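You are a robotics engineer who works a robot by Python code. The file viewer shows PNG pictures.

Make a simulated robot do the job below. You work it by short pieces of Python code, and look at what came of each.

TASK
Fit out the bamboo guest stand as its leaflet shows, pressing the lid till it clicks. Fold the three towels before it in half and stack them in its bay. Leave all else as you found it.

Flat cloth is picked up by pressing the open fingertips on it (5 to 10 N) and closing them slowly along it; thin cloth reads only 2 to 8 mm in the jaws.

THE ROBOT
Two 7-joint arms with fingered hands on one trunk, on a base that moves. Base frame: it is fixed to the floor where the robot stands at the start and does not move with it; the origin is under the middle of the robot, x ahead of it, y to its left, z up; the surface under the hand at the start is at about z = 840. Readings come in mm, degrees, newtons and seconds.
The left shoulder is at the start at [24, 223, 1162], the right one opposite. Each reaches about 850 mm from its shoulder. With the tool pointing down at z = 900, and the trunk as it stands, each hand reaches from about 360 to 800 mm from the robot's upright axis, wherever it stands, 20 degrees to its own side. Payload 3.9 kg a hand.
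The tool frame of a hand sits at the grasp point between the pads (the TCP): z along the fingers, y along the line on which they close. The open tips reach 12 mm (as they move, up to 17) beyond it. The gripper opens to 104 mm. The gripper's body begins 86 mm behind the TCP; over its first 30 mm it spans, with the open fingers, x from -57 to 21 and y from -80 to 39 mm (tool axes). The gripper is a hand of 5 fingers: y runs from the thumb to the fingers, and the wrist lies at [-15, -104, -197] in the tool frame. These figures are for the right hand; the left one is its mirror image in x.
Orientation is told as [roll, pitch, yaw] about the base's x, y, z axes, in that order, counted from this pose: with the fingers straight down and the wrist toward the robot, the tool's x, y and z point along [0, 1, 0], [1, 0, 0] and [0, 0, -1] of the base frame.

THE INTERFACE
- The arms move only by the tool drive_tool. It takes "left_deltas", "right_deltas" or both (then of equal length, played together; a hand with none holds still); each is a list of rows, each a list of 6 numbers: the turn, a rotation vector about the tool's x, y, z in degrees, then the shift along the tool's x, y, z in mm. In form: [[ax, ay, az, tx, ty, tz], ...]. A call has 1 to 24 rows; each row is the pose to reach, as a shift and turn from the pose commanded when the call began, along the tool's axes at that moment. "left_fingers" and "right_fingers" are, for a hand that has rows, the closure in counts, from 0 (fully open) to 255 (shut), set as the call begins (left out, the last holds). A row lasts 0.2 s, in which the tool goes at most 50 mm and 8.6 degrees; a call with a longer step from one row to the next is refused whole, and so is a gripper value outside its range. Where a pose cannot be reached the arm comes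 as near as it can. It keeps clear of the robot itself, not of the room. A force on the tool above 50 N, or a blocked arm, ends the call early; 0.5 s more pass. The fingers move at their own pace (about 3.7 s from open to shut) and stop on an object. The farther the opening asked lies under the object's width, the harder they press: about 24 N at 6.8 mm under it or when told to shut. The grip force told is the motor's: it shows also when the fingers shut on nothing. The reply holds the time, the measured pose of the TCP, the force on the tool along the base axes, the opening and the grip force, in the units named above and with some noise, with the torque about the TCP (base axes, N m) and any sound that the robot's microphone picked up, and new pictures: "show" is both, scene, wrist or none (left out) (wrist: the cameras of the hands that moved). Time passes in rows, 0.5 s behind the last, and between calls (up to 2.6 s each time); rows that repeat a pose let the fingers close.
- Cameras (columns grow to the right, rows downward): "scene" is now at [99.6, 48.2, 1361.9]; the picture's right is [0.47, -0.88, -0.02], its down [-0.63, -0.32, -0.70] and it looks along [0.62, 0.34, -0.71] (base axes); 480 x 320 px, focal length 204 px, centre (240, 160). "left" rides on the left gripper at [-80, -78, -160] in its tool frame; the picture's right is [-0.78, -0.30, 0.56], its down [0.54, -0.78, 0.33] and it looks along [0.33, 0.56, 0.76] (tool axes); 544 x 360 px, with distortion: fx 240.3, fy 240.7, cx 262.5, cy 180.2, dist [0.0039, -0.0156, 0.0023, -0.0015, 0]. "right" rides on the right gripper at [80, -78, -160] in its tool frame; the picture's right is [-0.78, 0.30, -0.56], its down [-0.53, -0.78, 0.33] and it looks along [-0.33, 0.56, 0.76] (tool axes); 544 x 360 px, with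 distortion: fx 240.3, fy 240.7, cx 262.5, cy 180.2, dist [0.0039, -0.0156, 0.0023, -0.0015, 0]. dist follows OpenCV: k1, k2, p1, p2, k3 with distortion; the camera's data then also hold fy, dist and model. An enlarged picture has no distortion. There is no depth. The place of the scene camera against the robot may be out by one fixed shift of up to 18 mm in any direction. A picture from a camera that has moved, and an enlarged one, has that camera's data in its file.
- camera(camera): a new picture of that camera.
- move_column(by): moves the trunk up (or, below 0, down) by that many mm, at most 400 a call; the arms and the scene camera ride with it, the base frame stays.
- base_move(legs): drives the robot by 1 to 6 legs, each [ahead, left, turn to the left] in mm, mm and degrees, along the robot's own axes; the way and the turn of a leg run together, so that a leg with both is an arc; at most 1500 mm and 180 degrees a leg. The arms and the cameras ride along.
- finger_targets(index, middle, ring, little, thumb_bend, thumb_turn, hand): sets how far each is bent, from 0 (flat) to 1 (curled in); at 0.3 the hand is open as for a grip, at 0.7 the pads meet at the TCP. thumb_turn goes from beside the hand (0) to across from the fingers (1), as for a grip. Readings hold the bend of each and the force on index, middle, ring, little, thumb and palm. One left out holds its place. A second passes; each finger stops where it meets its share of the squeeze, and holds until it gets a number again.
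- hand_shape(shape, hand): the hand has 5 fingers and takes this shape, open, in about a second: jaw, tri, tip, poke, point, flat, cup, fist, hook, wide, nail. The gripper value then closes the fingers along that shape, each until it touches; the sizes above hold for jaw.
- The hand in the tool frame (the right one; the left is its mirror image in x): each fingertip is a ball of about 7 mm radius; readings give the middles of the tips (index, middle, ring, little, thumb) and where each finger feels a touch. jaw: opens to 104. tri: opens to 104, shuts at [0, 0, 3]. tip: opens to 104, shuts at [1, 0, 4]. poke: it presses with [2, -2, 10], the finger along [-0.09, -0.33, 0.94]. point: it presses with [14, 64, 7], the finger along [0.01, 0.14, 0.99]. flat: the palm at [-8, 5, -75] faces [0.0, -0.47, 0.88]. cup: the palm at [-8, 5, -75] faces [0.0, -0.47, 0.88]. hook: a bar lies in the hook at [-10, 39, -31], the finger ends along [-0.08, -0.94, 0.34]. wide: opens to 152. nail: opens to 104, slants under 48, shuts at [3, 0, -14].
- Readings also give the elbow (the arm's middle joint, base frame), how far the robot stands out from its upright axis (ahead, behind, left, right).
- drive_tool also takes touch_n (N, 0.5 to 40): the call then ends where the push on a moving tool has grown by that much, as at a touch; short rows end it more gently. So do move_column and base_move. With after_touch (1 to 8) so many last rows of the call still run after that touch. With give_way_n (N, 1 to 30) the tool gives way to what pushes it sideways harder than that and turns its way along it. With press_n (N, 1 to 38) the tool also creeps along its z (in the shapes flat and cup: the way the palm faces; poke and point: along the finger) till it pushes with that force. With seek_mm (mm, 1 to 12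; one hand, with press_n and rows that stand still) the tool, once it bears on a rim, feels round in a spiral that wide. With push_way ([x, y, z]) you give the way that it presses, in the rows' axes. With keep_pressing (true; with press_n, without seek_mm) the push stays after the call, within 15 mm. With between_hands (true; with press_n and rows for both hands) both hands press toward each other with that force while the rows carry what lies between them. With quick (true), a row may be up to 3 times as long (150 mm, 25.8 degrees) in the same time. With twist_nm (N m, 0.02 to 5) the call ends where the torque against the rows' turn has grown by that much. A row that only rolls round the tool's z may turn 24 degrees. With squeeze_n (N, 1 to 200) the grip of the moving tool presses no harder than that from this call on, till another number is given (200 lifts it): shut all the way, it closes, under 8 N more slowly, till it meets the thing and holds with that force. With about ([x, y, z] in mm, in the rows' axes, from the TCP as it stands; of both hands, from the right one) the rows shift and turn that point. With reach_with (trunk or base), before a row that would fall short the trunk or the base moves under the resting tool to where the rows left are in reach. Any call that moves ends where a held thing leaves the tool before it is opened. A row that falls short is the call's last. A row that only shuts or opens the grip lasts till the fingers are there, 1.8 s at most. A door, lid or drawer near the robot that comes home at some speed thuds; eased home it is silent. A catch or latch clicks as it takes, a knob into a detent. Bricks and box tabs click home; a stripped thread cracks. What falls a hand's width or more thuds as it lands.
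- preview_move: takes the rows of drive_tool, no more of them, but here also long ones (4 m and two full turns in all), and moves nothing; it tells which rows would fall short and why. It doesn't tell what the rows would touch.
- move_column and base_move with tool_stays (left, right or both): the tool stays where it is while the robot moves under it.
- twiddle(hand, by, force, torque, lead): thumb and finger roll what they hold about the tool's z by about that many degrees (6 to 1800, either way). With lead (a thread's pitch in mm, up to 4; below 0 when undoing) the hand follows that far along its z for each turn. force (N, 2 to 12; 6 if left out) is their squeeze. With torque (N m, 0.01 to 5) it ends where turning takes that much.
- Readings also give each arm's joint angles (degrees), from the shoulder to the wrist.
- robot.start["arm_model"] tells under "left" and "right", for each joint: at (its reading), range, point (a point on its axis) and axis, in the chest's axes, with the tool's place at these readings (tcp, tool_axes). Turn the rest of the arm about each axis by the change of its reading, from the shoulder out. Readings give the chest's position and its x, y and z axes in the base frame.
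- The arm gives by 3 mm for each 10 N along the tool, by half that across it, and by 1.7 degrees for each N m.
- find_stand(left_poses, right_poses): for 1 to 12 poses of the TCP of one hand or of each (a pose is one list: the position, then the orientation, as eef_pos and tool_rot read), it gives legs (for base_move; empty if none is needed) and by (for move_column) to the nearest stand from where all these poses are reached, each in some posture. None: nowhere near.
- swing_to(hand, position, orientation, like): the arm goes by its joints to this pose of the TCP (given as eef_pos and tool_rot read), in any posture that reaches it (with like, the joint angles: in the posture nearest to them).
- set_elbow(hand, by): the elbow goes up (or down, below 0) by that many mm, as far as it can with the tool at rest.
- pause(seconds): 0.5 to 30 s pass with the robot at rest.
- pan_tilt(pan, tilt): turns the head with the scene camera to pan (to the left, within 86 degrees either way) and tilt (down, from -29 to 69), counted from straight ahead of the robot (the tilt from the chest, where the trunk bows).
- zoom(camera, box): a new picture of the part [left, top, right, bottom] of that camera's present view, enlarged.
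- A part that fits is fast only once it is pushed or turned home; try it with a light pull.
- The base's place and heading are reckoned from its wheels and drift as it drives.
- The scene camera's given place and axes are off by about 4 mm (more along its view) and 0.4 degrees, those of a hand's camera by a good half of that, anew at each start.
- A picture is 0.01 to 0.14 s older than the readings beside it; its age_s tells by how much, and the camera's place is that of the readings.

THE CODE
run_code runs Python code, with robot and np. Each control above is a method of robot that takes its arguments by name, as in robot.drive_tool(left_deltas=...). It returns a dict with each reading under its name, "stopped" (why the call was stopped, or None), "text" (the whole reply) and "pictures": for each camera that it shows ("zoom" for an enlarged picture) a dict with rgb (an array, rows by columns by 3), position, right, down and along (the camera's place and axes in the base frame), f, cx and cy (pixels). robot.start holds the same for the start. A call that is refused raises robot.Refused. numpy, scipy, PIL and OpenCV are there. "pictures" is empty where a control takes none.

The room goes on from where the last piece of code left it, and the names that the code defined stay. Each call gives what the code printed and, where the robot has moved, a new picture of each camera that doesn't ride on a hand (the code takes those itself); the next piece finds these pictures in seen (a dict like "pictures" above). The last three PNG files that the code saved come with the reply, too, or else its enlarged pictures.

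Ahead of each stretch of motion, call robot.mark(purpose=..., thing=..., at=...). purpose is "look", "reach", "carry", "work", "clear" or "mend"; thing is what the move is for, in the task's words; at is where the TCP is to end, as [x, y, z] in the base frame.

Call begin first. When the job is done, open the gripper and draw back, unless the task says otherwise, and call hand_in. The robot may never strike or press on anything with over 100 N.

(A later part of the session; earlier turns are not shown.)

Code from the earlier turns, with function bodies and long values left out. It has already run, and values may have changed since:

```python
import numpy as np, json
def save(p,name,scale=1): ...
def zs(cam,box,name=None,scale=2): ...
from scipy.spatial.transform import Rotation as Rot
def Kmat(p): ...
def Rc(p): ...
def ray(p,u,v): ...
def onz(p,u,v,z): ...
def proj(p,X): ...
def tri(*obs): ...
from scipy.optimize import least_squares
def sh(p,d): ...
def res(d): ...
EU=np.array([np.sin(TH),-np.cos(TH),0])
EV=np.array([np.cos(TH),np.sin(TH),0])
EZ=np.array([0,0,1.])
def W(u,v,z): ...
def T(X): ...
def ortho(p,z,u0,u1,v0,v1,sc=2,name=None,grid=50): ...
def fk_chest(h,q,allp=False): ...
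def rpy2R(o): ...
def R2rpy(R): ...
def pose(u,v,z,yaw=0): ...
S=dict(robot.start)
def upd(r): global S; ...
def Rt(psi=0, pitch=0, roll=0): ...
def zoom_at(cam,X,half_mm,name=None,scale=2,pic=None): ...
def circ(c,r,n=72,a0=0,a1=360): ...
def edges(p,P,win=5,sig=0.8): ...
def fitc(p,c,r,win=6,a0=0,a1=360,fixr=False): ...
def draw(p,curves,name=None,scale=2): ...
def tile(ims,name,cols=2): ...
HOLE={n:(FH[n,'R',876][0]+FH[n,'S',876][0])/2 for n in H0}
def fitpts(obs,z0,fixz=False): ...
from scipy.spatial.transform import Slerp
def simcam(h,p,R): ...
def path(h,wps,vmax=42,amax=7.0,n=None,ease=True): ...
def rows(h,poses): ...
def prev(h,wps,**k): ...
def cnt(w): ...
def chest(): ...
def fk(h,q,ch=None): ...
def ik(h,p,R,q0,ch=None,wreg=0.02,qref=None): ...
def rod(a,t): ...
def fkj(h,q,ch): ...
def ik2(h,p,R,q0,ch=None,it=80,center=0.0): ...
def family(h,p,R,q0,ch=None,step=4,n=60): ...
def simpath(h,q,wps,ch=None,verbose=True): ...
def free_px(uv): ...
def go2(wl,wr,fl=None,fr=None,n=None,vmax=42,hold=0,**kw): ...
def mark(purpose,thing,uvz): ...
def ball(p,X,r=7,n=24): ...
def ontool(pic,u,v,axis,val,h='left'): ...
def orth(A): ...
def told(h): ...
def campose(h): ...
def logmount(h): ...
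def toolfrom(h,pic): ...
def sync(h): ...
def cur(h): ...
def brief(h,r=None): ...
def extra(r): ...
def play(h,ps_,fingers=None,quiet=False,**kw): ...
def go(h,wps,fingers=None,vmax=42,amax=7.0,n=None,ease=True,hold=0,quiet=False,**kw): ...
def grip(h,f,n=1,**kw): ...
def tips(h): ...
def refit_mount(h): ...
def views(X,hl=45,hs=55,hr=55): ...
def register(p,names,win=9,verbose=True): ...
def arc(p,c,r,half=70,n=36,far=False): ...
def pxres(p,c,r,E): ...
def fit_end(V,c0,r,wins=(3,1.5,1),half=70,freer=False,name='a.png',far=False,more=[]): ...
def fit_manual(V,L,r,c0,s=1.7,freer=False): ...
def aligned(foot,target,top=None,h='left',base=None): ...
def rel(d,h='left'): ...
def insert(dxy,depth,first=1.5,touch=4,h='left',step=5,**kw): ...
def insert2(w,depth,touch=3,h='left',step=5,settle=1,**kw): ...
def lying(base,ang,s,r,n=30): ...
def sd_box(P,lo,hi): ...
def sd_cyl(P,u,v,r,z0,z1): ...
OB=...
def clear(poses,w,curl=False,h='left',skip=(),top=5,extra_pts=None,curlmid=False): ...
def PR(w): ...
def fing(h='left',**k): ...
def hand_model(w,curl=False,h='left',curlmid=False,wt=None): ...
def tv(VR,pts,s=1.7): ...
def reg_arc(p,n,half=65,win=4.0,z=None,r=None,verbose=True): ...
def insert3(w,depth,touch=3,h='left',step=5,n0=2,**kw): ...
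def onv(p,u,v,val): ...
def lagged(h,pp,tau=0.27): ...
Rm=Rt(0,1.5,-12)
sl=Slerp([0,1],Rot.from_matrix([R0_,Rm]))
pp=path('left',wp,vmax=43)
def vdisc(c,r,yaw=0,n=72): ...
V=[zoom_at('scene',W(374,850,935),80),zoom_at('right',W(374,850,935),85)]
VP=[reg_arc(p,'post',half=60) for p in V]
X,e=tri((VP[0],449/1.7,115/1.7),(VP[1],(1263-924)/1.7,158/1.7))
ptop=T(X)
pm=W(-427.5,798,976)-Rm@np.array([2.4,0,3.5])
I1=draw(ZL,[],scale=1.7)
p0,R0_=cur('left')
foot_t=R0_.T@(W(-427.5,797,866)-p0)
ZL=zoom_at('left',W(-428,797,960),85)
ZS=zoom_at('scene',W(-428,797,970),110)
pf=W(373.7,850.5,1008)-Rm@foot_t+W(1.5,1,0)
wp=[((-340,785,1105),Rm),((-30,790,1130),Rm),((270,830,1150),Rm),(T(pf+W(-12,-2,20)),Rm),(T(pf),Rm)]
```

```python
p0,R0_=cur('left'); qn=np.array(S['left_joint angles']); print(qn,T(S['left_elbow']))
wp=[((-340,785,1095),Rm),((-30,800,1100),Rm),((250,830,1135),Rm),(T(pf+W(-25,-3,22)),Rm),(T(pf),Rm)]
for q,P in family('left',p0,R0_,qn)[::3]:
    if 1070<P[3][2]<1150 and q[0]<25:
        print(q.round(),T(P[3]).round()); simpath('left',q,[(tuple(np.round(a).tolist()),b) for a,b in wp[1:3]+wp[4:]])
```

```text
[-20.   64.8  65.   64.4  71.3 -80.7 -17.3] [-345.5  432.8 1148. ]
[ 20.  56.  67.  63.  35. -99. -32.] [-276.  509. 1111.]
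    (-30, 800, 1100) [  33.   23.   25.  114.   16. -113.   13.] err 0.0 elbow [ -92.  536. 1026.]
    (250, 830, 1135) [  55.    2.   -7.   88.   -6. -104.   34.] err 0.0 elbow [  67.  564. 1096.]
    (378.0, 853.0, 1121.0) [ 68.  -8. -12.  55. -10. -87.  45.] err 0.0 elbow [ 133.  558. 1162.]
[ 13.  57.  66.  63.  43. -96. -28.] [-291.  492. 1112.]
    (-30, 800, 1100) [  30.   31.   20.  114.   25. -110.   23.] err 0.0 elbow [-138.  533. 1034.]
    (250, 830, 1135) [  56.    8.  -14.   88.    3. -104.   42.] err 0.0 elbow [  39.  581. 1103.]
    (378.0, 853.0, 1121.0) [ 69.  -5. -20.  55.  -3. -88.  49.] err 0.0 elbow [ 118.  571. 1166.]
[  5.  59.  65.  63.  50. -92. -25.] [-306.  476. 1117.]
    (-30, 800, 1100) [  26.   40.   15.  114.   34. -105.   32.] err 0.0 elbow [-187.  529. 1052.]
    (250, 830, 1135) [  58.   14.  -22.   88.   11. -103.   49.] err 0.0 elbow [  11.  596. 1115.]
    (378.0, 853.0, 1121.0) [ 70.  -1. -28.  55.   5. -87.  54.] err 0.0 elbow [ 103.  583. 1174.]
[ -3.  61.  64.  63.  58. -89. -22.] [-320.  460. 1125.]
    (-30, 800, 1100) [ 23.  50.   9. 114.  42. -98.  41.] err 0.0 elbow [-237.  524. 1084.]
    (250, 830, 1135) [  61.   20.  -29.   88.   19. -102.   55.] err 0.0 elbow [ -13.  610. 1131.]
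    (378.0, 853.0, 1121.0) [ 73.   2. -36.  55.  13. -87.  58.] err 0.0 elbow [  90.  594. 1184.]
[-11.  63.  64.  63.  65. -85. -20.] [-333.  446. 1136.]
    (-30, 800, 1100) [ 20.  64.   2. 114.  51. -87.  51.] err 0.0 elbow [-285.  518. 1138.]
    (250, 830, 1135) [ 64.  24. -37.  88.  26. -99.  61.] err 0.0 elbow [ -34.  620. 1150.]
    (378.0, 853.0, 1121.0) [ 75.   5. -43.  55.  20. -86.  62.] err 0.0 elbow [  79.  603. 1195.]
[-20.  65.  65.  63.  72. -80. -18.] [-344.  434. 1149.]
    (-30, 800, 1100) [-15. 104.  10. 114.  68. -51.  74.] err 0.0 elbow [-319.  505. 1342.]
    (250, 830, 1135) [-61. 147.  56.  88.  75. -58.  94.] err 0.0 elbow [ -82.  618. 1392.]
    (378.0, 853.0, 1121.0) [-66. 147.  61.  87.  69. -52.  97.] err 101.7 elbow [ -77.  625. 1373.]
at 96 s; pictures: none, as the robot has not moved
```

```python
mark('carry','mirror',T(pf))
r=upd(robot.set_elbow(hand='left',by=-26)); brief('left',r); extra(r); print(S['left_joint angles'],T(S['left_elbow'])); sync('left')
held=np.array([[*(foot_t+R0_.T@EZ*s_),11] for s_ in range(11,40,7)]+[[*(foot_t+R0_.T@(EZ*81+40*(np.cos(t)*EU+np.sin(t)*EZ))),6] for t in np.linspace(0,6.28,16)])
pp=path('left',wp,vmax=44); print(len(pp)); clear(lagged('left',pp),14,skip=('mirror',),extra_pts=held)
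simpath('left',np.array(S['left_joint angles']),[(tuple(np.round(a).tolist()),b) for a,b in wp])
```

```text
left t 96.5 uvz [-420.4  796.2 1065.2] rpy [-12.2  -1.6   0. ] F [ 0.1 -0.4 -0.8] M [ 0.03 -0.07  0.02] w 6.2 ff 10.9 [6.6, 4.5, 0.0, 0.0, 11.0, 0.0] stop None
  > left_touch: [[-7.8, 8.6, 3.0], [10.9, 5.7, 2.4], -, -, [-1.3, -2.6, 2.0]]
[-5.6, 61.5, 64.2, 64.5, 59.8, -87.7, -20.6] [-324.   455.1 1127. ]
20
clearance [((15.7, 'held', 119), 'post'), ((43.0, 'middle', 54), 'leaflet3'), ((48.3, 'middle', 0), 'leaflet2'), ((61.4, 'held', 82), 'green'), ((64.8, 'held', 104), 'red')]
    (-340, 785, 1095) [ -6.  57.  62.  85.  59. -94.  -5.] err 0.0 elbow [-314.  446. 1102.]
    (-30, 800, 1100) [ 21.  56.   7. 114.  46. -94.  45.] err 0.0 elbow [-258.  521. 1104.]
    (250, 830, 1135) [  62.   22.  -33.   88.   22. -101.   58.] err 0.0 elbow [ -23.  615. 1139.]
    (353.0, 850.0, 1143.0) [ 73.   7. -38.  62.  17. -91.  59.] err 0.0 elbow [  66.  607. 1187.]
    (378.0, 853.0, 1121.0) [ 73.   4. -39.  55.  16. -86.  60.] err 0.0 elbow [  85.  598. 1189.]
at 97 s; pictures: scene
```

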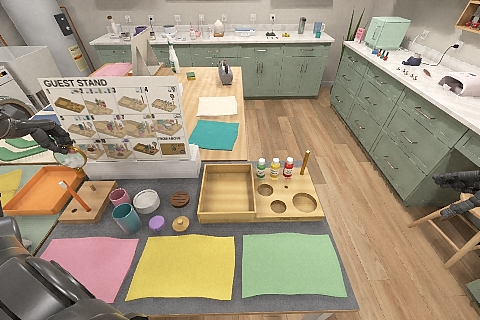

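```python
r=go('left',wp,vmax=44); print(S['left_joint angles'],T(S['left_elbow']))
V=views((374,850,1050),70,110,110); V2=views((374,850,1003),28,40,35)
tile([draw(p,[],scale=1.7) for p in V],'a.png'); tile([draw(p,[],scale=1.7) for p in V2],'b.png')
```

```text
left t 101.8 uvz [ 378.3  853.1 1116.7] rpy [-11.7  -1.2  -0.1] F [ 0.5 -0.4 -0.9] M [ 0.07 -0.04  0.04] w 6.2 ff 10.7 [6.6, 4.3, 0.0, 0.1, 11.0, 0.0] stop None
   cam-derived [ 378.3  853.1 1116.6] cmd [ 377.7  853.2 1121.5]
  > left_touch: [[-7.1, 8.6, 3.0], [10.8, 6.1, 2.3], -, -, [-0.8, -2.1, 2.0]]
[72.5, 3.4, -37.4, 55.9, 14.3, -87.0, 58.6] [  85.8  596.2 1184. ]
at 102 s; pictures: scene, a.png, b.png
```

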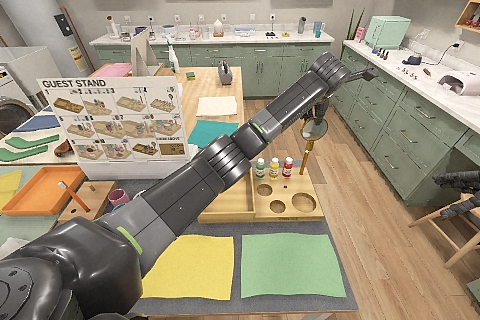

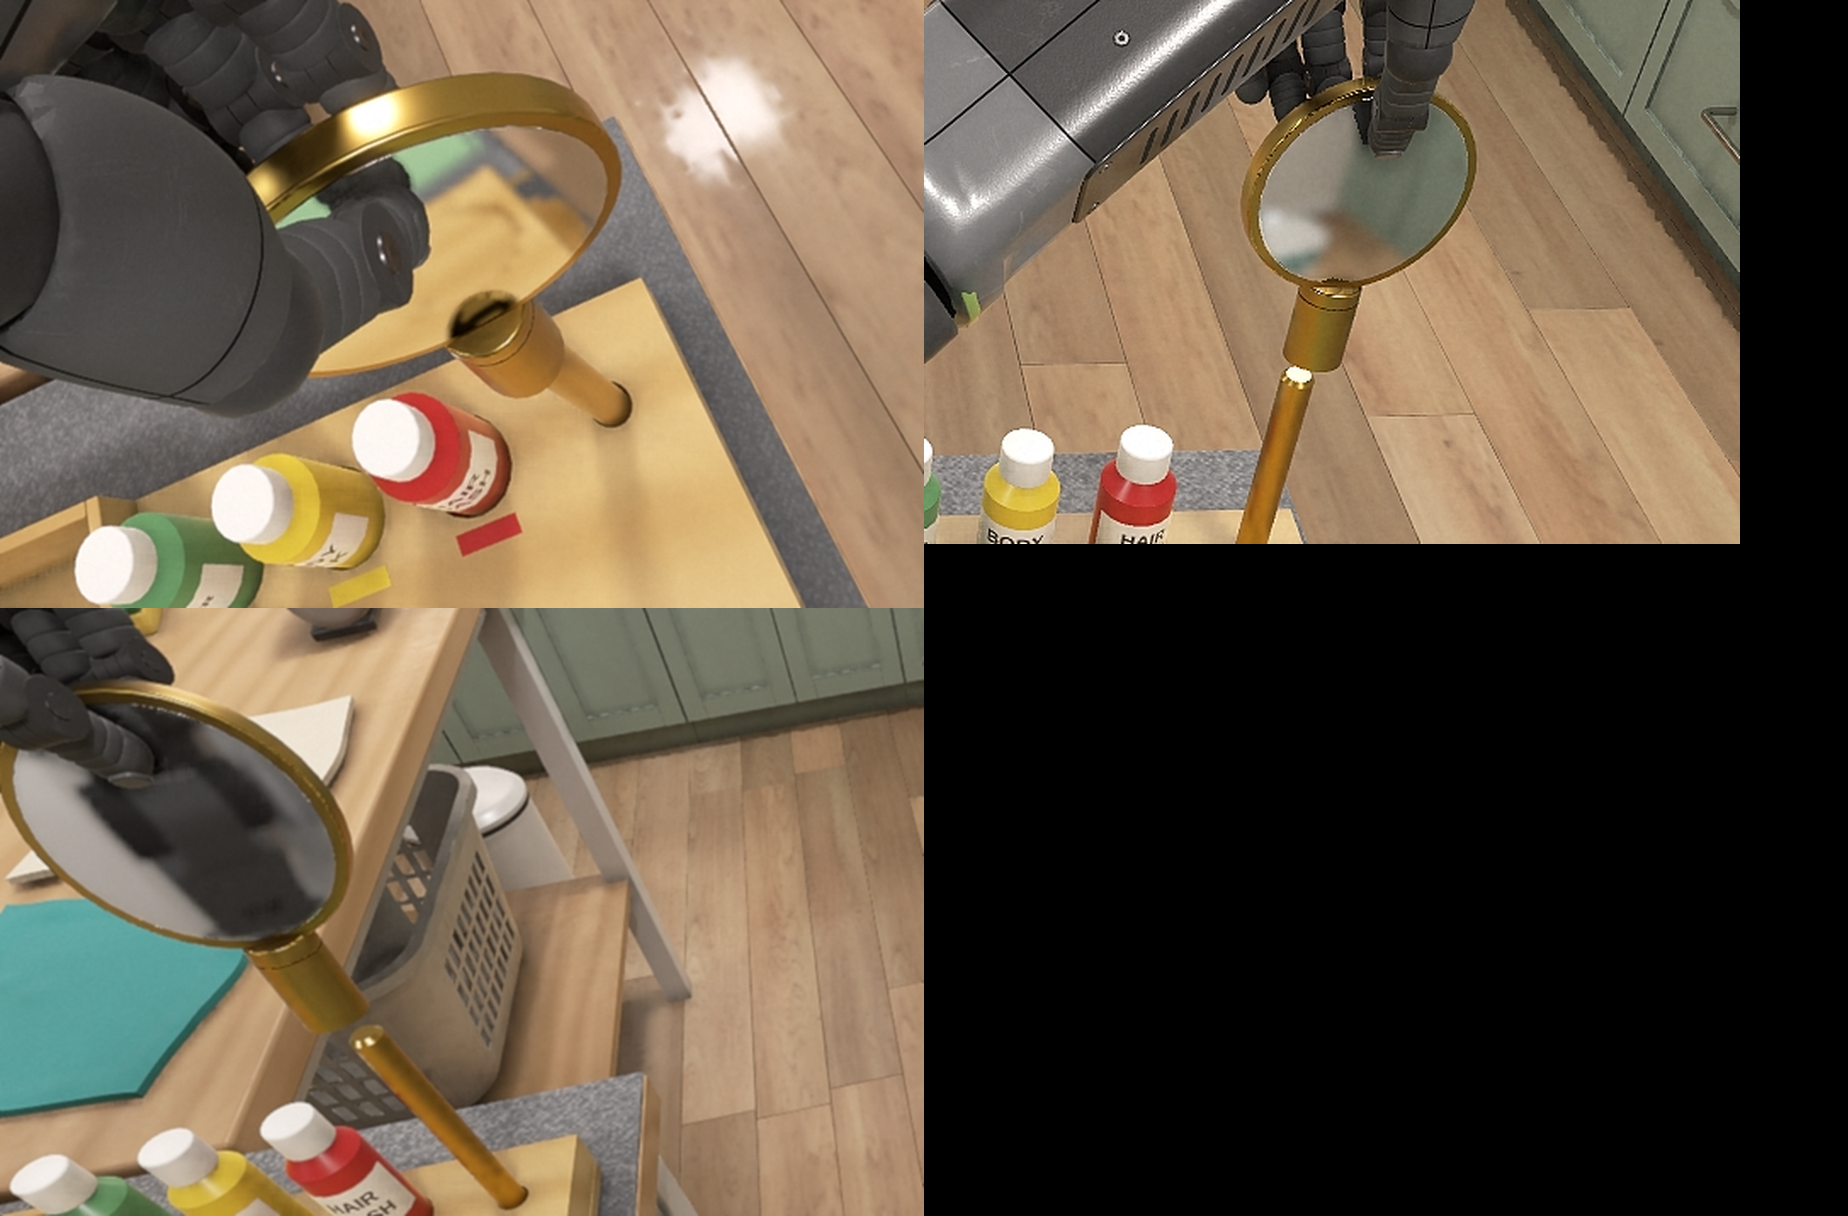

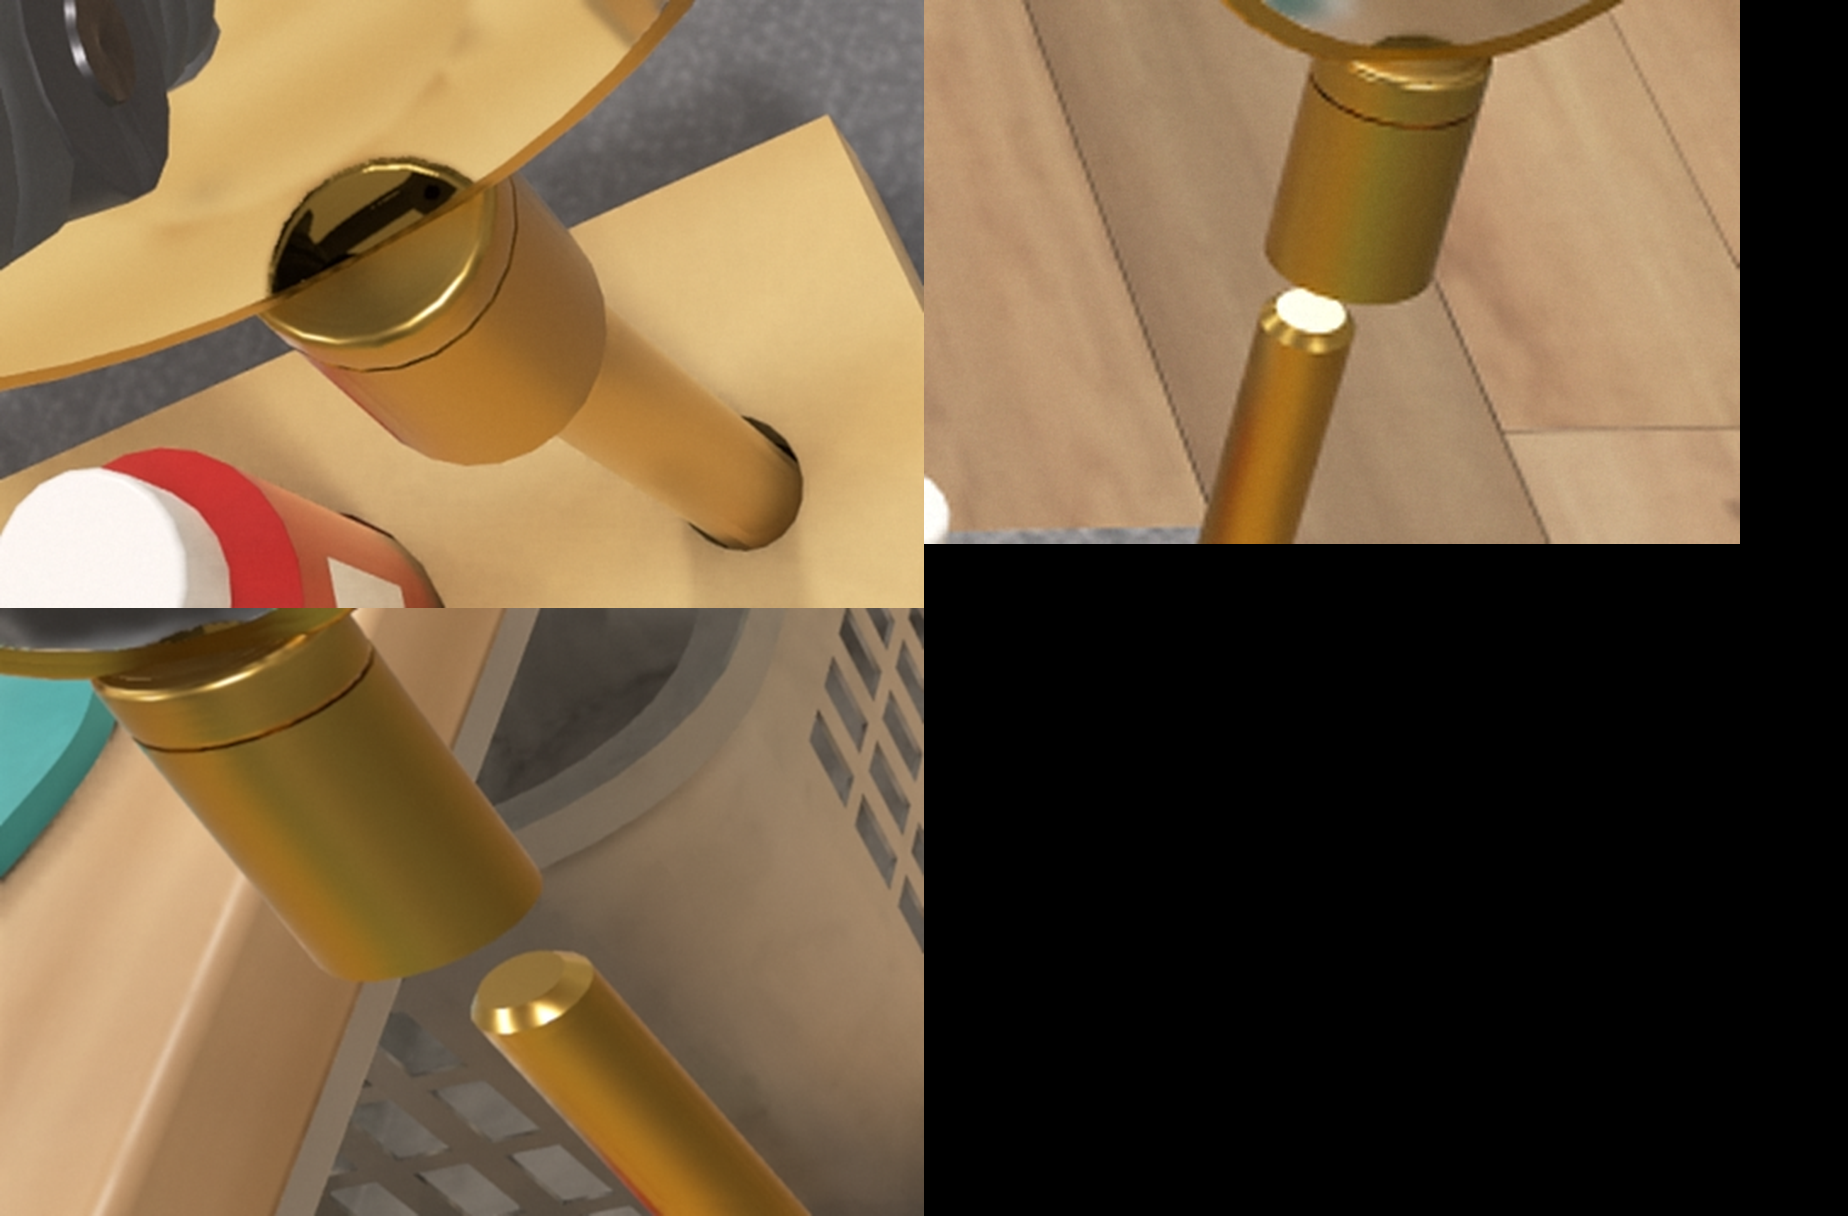

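```python
OFF=[W(2.0,1.0,0),W(1.0,0,0),W(1.9,-2.7,0)]
VR2=[sh(p,-o) for p,o in zip(V2,OFF)]; VR=[sh(p,-o) for p,o in zip(V,OFF)]
ptop=tv(VR2,[None,(1311,310),(525,978)])
def pin(p,X,u,v):
    o,d=ray(p,u,v); X=W(*X); return sh(p,(X-o)-d*((X-o)@d))
VR2[1]=pin(VR2[1],ptop,(1311-924)/1.7,310/1.7); VR2[2]=pin(VR2[2],ptop,525/1.7,(978-608)/1.7)
c=fit_manual(VR2,[[],[(1265,248),(1285,280),(1380,304),(1420,295),(1434,278)],[(542,885),(510,930),(450,965),(370,981),(335,972)]],11,(377,853,1005))
c,r_=fit_end(VR2[1:],c,11,wins=(0.6,0.4),half=80,freer=True,name=None)
c2=fit_manual(VR2,[[],[(1312,80),(1340,108),(1385,124),(1430,128),(1470,118)],[(374,655),(345,695),(270,735),(190,751),(140,740)]],r_,(377,853,1030))
cl=fit_manual(VR2,[[(600,275),(605,340),(580,405),(525,455),(470,465),(410,447)],[(1265,248),(1285,280),(1380,304),(1420,295),(1434,278)],[(542,885),(510,930),(450,965),(370,981),(335,972)]],r_,c)
print('mouth - post top',c-ptop)
# disc: inner edge of the frame, front face
Es=[np.array([(612,180),(590,128),(500,122),(400,150),(560,260)])/1.7,(np.array([(1258,215),(1285,130),(1345,100),(1445,110),(1468,165),(1430,245),(1340,281),(1280,265)])-[924,0])/1.7,(np.array([(12,790),(60,880),(150,930),(240,938),(315,915),(338,860),(300,770),(200,712)])-[0,608])/1.7]
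def discres(x):
    Rr=Rot.from_rotvec(np.radians(x[3])*EZ).as_matrix()@Rot.from_rotvec(np.radians(x[4])*EU).as_matrix(); n=Rr@EV; C_=W(*x[:3]); out=[]
    for p,E in zip(VR[1:],Es[1:]):
        for u,v in E:
            o,d=ray(p,u,v); X=o+d*((C_-o)@n)/(d@n); out.append(np.linalg.norm(X-C_)-x[5])
    return out
f=least_squares(discres,[376,850,1085,0,0,41]); print('disc front centre, yaw, tilt, r',f.x,np.abs(f.fun).max())
```

```text
tri [372.6 852.1 993.6] [0.2, 0.2]
manual [ 373.4  846.2 1008.3   11. ] 1.07
end [ 373.4  847.1 1009.1] r 12.23 res [0.11, 0.12]
manual [ 374.3  850.1 1039.    12.2] 0.29
manual [ 373.4  846.1 1009.5   12.2] 0.65
mouth - post top [ 0.9 -5.  15.5]
disc front centre, yaw, tilt, r [ 375.3  850.1 1090.     6.6   -8.9   42.2] 2.8436736332476187
at 102 s; pictures: none, as the robot has not moved
```

```python
sync('left'); cm=np.array([373.4,846.7,1009.2]); tgt=np.array([ptop[0],ptop[1],999.5])
w=aligned(cm,tgt,top=cm+[1.6,8.5,100])
Qz=Rot.from_euler('z',-4,degrees=True).as_matrix(); w=(T(W(*tgt)+Qz@(W(*w[0])-W(*tgt))),Qz@w[1]); print(w[0])
mark('carry','mirror',w[0]-[0,0,35])
r=insert3(w,42,touch=4,n0=3)
V=views((374,850,1020),70,100,100); tile([draw(p,[],scale=1.7) for p in V],'a.png')
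```

```text
[ 375.6  849.2 1107.1]
left t 105.0 uvz [ 376.   848.9 1071.5] rpy [-12.4  -5.8  -4. ] F [ 0.4 -0.3  0.3] M [ 0.06 -0.05  0.03] w 5.9 ff 11.6 [6.8, 4.6, 0.0, 0.0, 11.5, 0.1] stop stopped in row 13 (left hand): the force on the tool changed by as much as was asked; the commanded pose now lies on the row's line, as far along as the tool got
   cam-derived [ 376.1  848.9 1071.3] cmd [ 376.1  848.9 1071.3]
  > left_touch: [[-7.9, 7.7, 2.9], [11.2, 6.4, 2.1], -, -, [-1.4, -2.5, 2.3]]
  > stopped in row 13 (left hand): the force on the tool changed by as much as was asked; the commanded pose now lies on the row's line, as far along as the tool got
at 105 s; pictures: scene, a.png
```

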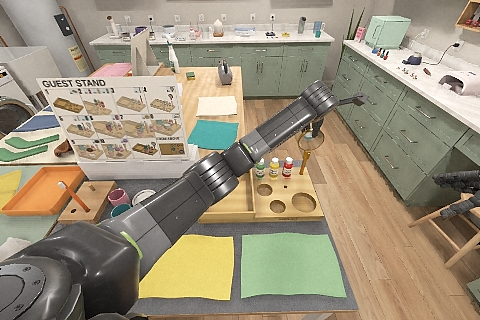

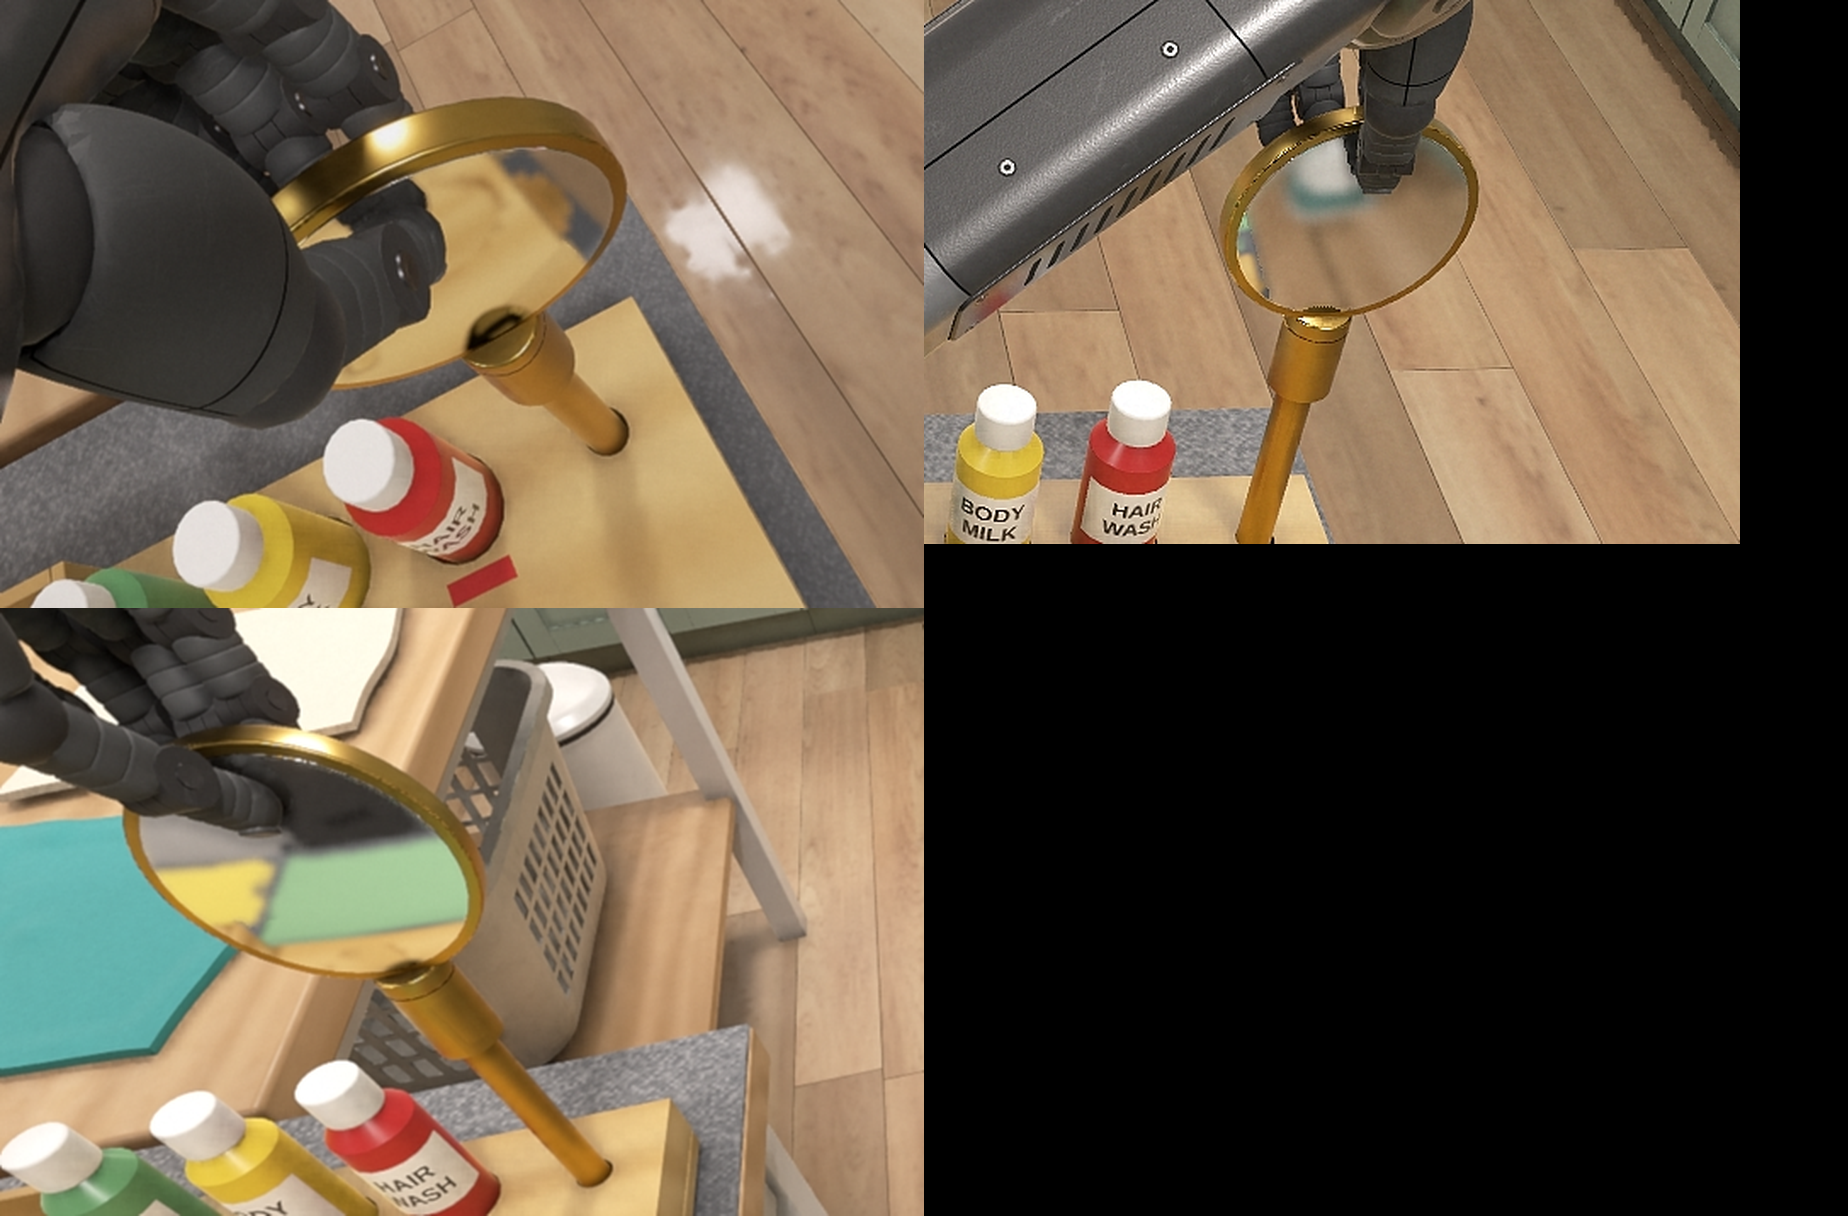

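```python
OB['mirror']=('b',(327,846,1000),(419,857,1091)); OB['post']=('c',373.7,850.5,12,854,1000)
for psi,rol in ((0,-25),(12,-25),(0,-15)):
    Rk=Rt(psi,1,rol); pk=W(-402.5,707,952)-Rk@np.array([2.4,1.3,3.5]); print(psi,rol,T(pk)); clear([(pk,Rk)],28,skip=('brush',))
    pk2=W(*HOLE['brush'][:2],961)-Rk@np.array([2.4,1.3,3.5]); clear([(pk2,Rk)],28,skip=('brush',)); print(ik2('left',pk,Rk,[-15,45,78,85,49,-85,-21])[:2])
mark('clear','mirror',(376,849,1125))
r=fing(index=0.59,middle=0.59,thumb_bend=0.59); sync('left'); print(S['left_joint angles'],T(S['left_elbow']))
p0,R0_=cur('left'); Rk=Rt(0,1,-25); pk=W(-402.5,707,952)-Rk@np.array([2.4,1.3,3.5]); sl=Slerp([0,1],Rot.from_matrix([R0_,Rk]))
wp=[(T(p0+W(-4,0,48)),R0_),((320,830,1130),sl(0.1).as_matrix()),((-30,790,1075),sl(0.5).as_matrix()),((-300,740,1085),sl(0.85).as_matrix()),((-400,712,1085),Rk),((-410,706,1062),Rk)]
pp=path('left',wp,vmax=43); print(len(pp)); clear(lagged('left',pp),30)
qn=np.array(S['left_joint angles'])
for q,P in family('left',p0,R0_,qn)[::3]:
    if 1110<P[3][2]<1175:
        print(q.round(),T(P[3]).round()); simpath('left',q,[(tuple(np.round(a).tolist()),b) for a,b in wp[1:4]+[(T(pk),Rk)]])
```

```text
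0 -25 [-401.8  705.6  956.2]
clearance [((71.3, 'index', 0), 'jar'), ((71.9, 'ring', 0), 'block'), ((97.9, 'ring', 0), 'table'), ((115.4, 'middle', 0), 'leaflet'), ((116.0, 'middle', 0), 'leaflet1')]
clearance [((16.1, 'ring', 0), 'yellow'), ((24.7, 'index', 0), 'red'), ((33.5, 'little', 0), 'green'), ((33.9, 'index', 0), 'mirror'), ((62.7, 'index', 0), 'post')]
(array([-11.6,  43.3,  78.1,  68.9,  63.3, -92.4, -28.4]), np.float64(0.021350850954160696))
12 -25 [-401.5  705.8  956.2]
clearance [((71.9, 'ring', 0), 'block'), ((74.7, 'index', 0), 'jar'), ((97.9, 'ring', 0), 'table'), ((120.9, 'middle', 0), 'leaflet'), ((121.6, 'middle', 0), 'leaflet1')]
clearance [((21.6, 'middle', 0), 'yellow'), ((24.8, 'index', 0), 'red'), ((38.8, 'little', 0), 'green'), ((40.8, 'index', 0), 'mirror'), ((65.6, 'index', 0), 'post')]
(array([-10.7,  37.6,  79.8,  78.6,  56.7, -88.7, -17.1]), np.float64(0.02733101559715717))
0 -15 [-401.1  705.6  956. ]
clearance [((70.2, 'index', 0), 'jar'), ((76.2, 'ring', 0), 'block'), ((102.2, 'ring', 0), 'table'), ((116.0, 'middle', 0), 'leaflet1'), ((116.1, 'middle', 0), 'leaflet')]
clearance [((19.5, 'ring', 0), 'yellow'), ((23.9, 'index', 0), 'red'), ((29.0, 'index', 0), 'mirror'), ((41.6, 'little', 0), 'green'), ((59.4, 'index', 0), 'post')]
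(array([-13.7,  40.4,  75.7,  78.7,  58.2, -88.9, -27.1]), np.float64(0.028419216211504485))
left t 106.2 uvz [ 376.1  848.6 1071.7] rpy [-12.4  -5.8  -4. ] F [ 0.4 -0.7  0. ] M [ 0.08 -0.06  0.05] w 28.4 ff 0.0 [0.0, 0.0, 0.0, 0.0, 0.0, 0.0] stop None
  > left_mean force: [-0.36, -0.54, -0.13]
  > right_mean force: [-0.41, 0.19, 1.28]
   bend [0.59, 0.59, 0.62, 0.62, 0.6, 1.0] tips [[-6.2, 20.7, 3.9], [10.7, 21.9, 3.6], [27.4, 17.4, 0.2], [41.6, 19.4, -12.1], [2.2, -21.3, 3.1]]
[64.8, 7.2, -40.4, 64.4, 12.7, -81.1, 59.5] [  60.1  593.2 1141. ]
22
clearance [((5.6, 'index', 9), 'mirror'), ((30.4, 'thumb', 129), 'brush'), ((50.2, 'middle', 65), 'leaflet3'), ((56.4, 'ring', 64), 'leaflet2'), ((59.9, 'thumb', 0), 'post')]
[ 57. -22.  13.  65. -33. -75.  26.] [ 176.  492. 1118.]
    (320, 830, 1130) [ 57. -22.  14.  81. -31. -88.  18.] err 0.0 elbow [ 175.  491. 1115.]
    (-30, 790, 1075) [  42.    1.   47.  117.   -0. -113.  -15.] err 0.0 elbow [  34.  525. 1032.]
    (-300, 740, 1085) [  16.   42.   71.   94.   45. -115.  -12.] err 0.3 elbow [-228.  489. 1046.]
    (-402.0, 706.0, 956.0) [   4.   42.   85.   69.   45. -102.  -36.] err 0.0 elbow [-254.  444. 1038.]
[ 57. -18.   5.  65. -26. -78.  31.] [ 159.  506. 1111.]
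    (320, 830, 1130) [ 56. -17.   7.  81. -24. -91.  23.] err 0.0 elbow [ 153.  508. 1106.]
    (-30, 790, 1075) [  37.    6.   42.  117.    7. -113.   -7.] err 0.0 elbow [   0.  519. 1017.]
    (-300, 740, 1085) [  16.   42.   71.   94.   45. -115.  -12.] err 0.0 elbow [-228.  489. 1046.]
    (-402.0, 706.0, 956.0) [   4.   42.   85.   69.   45. -102.  -36.] err 0.0 elbow [-254.  444. 1038.]
[ 58.  -4. -18.  65.  -7. -82.  45.] [ 108.  552. 1110.]
    (320, 830, 1130) [ 57.  -0. -14.  81.  -3. -95.  40.] err 0.0 elbow [  84.  562. 1104.]
    (-30, 790, 1075) [  23.   25.   29.  117.   29. -105.   18.] err 0.0 elbow [-125.  500. 1005.]
    (-300, 740, 1085) [  11.   43.   70.   94.   50. -112.   -9.] err 0.0 elbow [-242.  473. 1047.]
    (-402.0, 706.0, 956.0) [   0.   42.   84.   69.   50. -100.  -34.] err 0.0 elbow [-262.  432. 1038.]
[ 60.  -0. -25.  65.  -0. -82.  50.] [  91.  567. 1117.]
    (320, 830, 1130) [ 59.   5. -21.  81.   4. -95.  46.] err 0.0 elbow [  62.  579. 1112.]
    (-30, 790, 1075) [ 18.  33.  25. 117.  36. -99.  27.] err 0.0 elbow [-174.  493. 1017.]
    (-300, 740, 1085) [   2.   45.   70.   94.   58. -106.   -4.] err 0.0 elbow [-267.  447. 1052.]
    (-402.0, 706.0, 956.0) [ -6.  43.  80.  69.  57. -96. -31.] err 0.0 elbow [-276.  412. 1042.]
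[ 62.   4. -33.  65.   6. -82.  55.] [  76.  581. 1127.]
    (320, 830, 1130) [ 61.  10. -28.  81.  11. -95.  52.] err 0.0 elbow [  40.  594. 1124.]
    (-30, 790, 1075) [ 12.  43.  21. 117.  44. -92.  36.] err 0.0 elbow [-226.  487. 1044.]
    (-300, 740, 1085) [ -8.  48.  69.  94.  65. -99.  -0.] err 0.0 elbow [-292.  421. 1063.]
    (-402.0, 706.0, 956.0) [-13.  44.  77.  69.  65. -91. -28.] err 0.0 elbow [-291.  391. 1050.]
[ 65.   7. -40.  65.  13. -81.  59.] [  62.  594. 1140.]
    (320, 830, 1130) [ 64.  15. -36.  81.  18. -93.  58.] err 0.0 elbow [  20.  608. 1141.]
    (-30, 790, 1075) [  6.  56.  17. 117.  51. -81.  46.] err 0.0 elbow [-281.  481. 1093.]
    (-300, 740, 1085) [-19.  50.  70.  94.  72. -92.   2.] err 0.0 elbow [-316.  395. 1082.]
    (-402.0, 706.0, 956.0) [-21.  45.  74.  69.  74. -85. -26.] err 0.0 elbow [-308.  372. 1063.]
[ 68.  11. -48.  65.  19. -80.  64.] [  50.  605. 1156.]
    (320, 830, 1130) [ 67.  19. -44.  81.  24. -91.  64.] err 0.0 elbow [   3.  620. 1160.]
    (-30, 790, 1075) [ -9.  77.  15. 117.  59. -62.  59.] err 0.0 elbow [-333.  478. 1195.]
    (-300, 740, 1085) [-30.  53.  71.  94.  79. -84.   4.] err 0.0 elbow [-338.  374. 1107.]
    (-402.0, 706.0, 956.0) [-29.  47.  71.  69.  82. -79. -24.] err 0.0 elbow [-325.  355. 1081.]
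[ 71.  13. -56.  65.  25. -78.  69.] [  40.  615. 1173.]
    (320, 830, 1130) [ 72.  23. -52.  81.  30. -88.  69.] err 0.0 elbow [ -12.  629. 1182.]
    (-30, 790, 1075) [ 27.  95. -33. 117.  62. -46.  71.] err 0.0 elbow [-340.  482. 1289.]
    (-300, 740, 1085) [ 66. 121. -84.  94. 132. -37. -10.] err 0.0 elbow [-378.  338. 1334.]
    (-402.0, 706.0, 956.0) [  93.  117. -119.   69.  149.  -44.  -43.] err 0.0 elbow [-384.  348. 1252.]
at 106 s; pictures: scene
```

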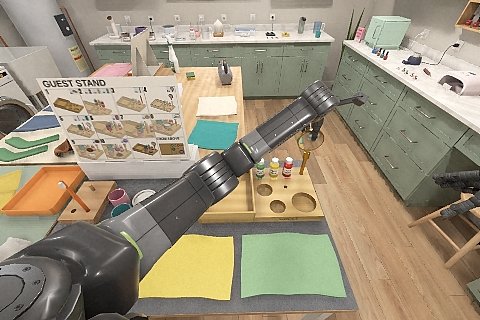

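```python
mark('reach','toothbrush',wp[-1][0])
r=go('left',wp,vmax=43,fingers=cnt(30)); print(S['left_joint angles'],T(S['left_elbow']))
ZL=zoom_at('left',W(-403,707,950),75); ZS=zoom_at('scene',W(-403,707,950),95)
V=[zoom_at('scene',W(374,850,990),120),zoom_at('right',W(374,850,990),120)]
tile([draw(p,[circ((-402.5,707,z),6) for z in (866,950)],scale=1.7) for p in (ZL,ZS)]+[draw(p,[],scale=1.7) for p in V],'a.png')
```

```text
left t 111.2 uvz [-412.4  705.7 1059.4] rpy [-25.2  -1.3   0. ] F [ 0.1 -0.6 -0.1] M [ 0.03 -0.1   0.03] w 29.0 ff 0.0 [0.0, 0.0, 0.0, 0.1, 0.0, 0.1] stop None
   cam-derived [-412.5  705.6 1059.1] cmd [-410.  706. 1062.]
[-21.4, 52.6, 82.3, 73.6, 73.0, -96.6, -16.6] [-332.1  391.  1095. ]
at 111 s; pictures: scene, a.png
```

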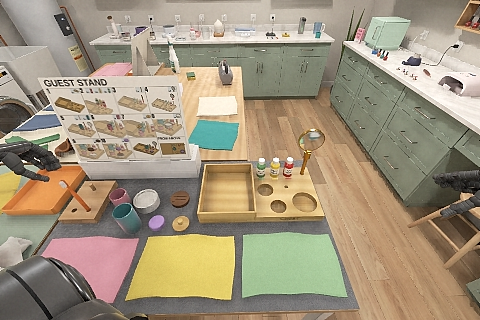

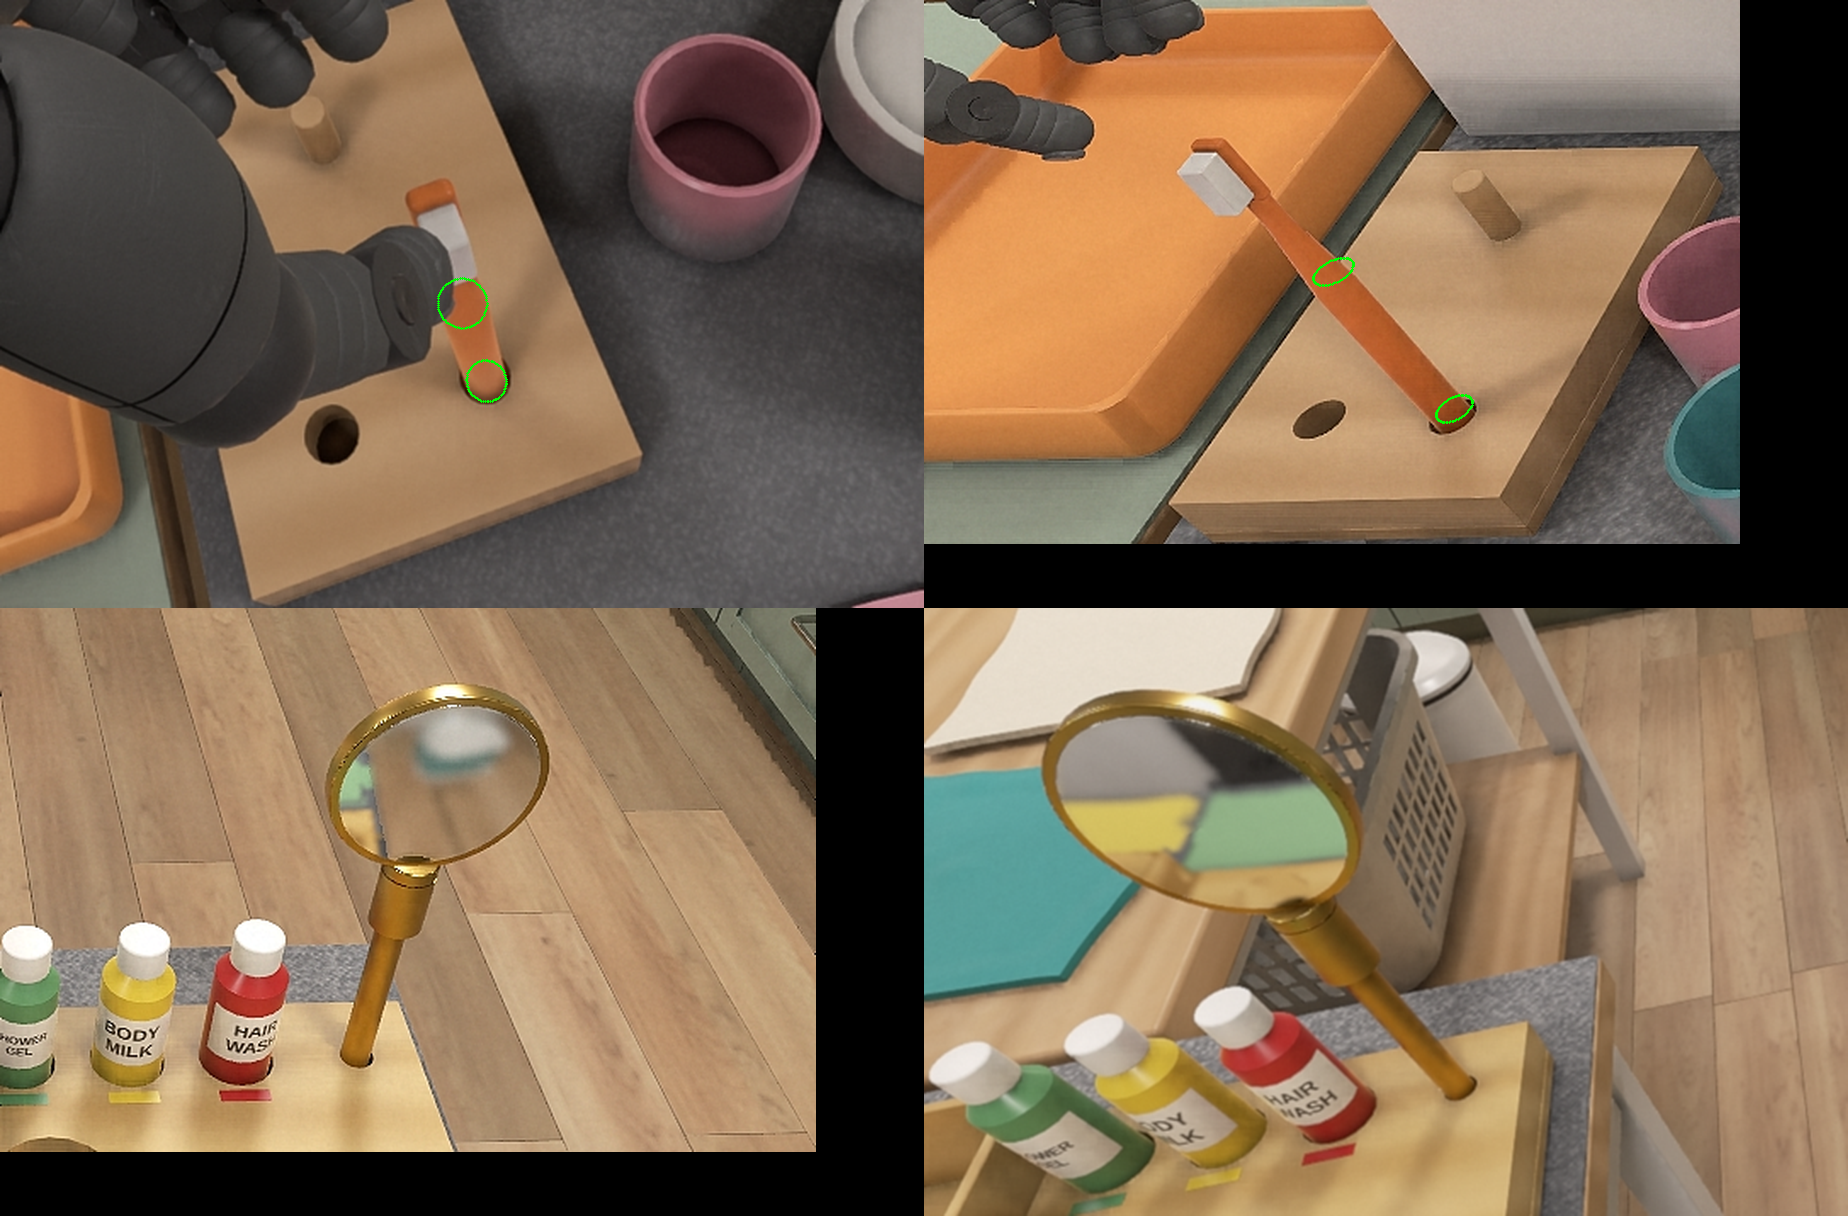

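```python
sync('left'); pk=W(-402.7,707,946)-Rk@np.array([2.4,1.3,3.5])
mark('reach','toothbrush',T(pk))
wp=[(T(pk+W(-28,-1,68)),Rk),(T(pk+W(-14,0,28)),Rk),(T(pk),Rk)]
OB['brush']=('b',(-409,692,992),(-396,710,1022)); clear(lagged('left',path('left',wp,vmax=22)),28)
r=go('left',wp,vmax=22,fingers=cnt(25))
ZL=zoom_at('left',W(-403,707,950),50)
I1=draw(ZL,[],scale=1.7)
r=fing(index=0.8,middle=0.8,thumb_bend=0.8)
ZL=zoom_at('left',W(-403,707,950),50)
tile([I1,draw(ZL,[],scale=1.7)],'a.png')
```

```text
clearance [((4.9, 'thumb', 27), 'brush'), ((66.9, 'ring', 54), 'block'), ((69.2, 'index', 54), 'jar'), ((92.9, 'ring', 54), 'table'), ((114.6, 'middle', 54), 'leaflet')]
left t 113.8 uvz [-399.8  705.   950.7] rpy [-24.8  -0.7   0. ] F [ 0.2 -0.8 -0.1] M [ 0.05 -0.1   0.05] w 25.3 ff 0.1 [0.0, 0.0, 0.0, 0.1, 0.0, 0.0] stop None
   cam-derived [-400.1  705.   950.6] cmd [-402.   705.6  950.2]
left t 114.8 uvz [-400.   705.6  950.4] rpy [-24.7  -0.7  -0. ] F [ 0.1 -0.3 -0.1] M [ 0.08 -0.11  0.04] w 2.2 ff 10.5 [4.5, 7.1, 0.0, 0.0, 9.2, 0.1] stop None
  > left_mean force: [-0.48, -0.43, -0.17]
  > left_touch: [[-2.8, 7.9, 0.1], [7.7, 8.8, 5.5], -, -, [-0.7, -1.2, 1.3]]
  > right_mean force: [-0.33, 0.15, 1.38]
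   bend [0.69, 0.67, 0.6, 0.6, 0.64, 1.0] tips [[-6.9, 11.3, 1.5], [10.9, 12.7, 2.1], [28.1, 20.5, 0.4], [42.3, 22.4, -11.8], [-1.9, -6.4, 0.6]]
at 115 s; pictures: scene, a.png
```

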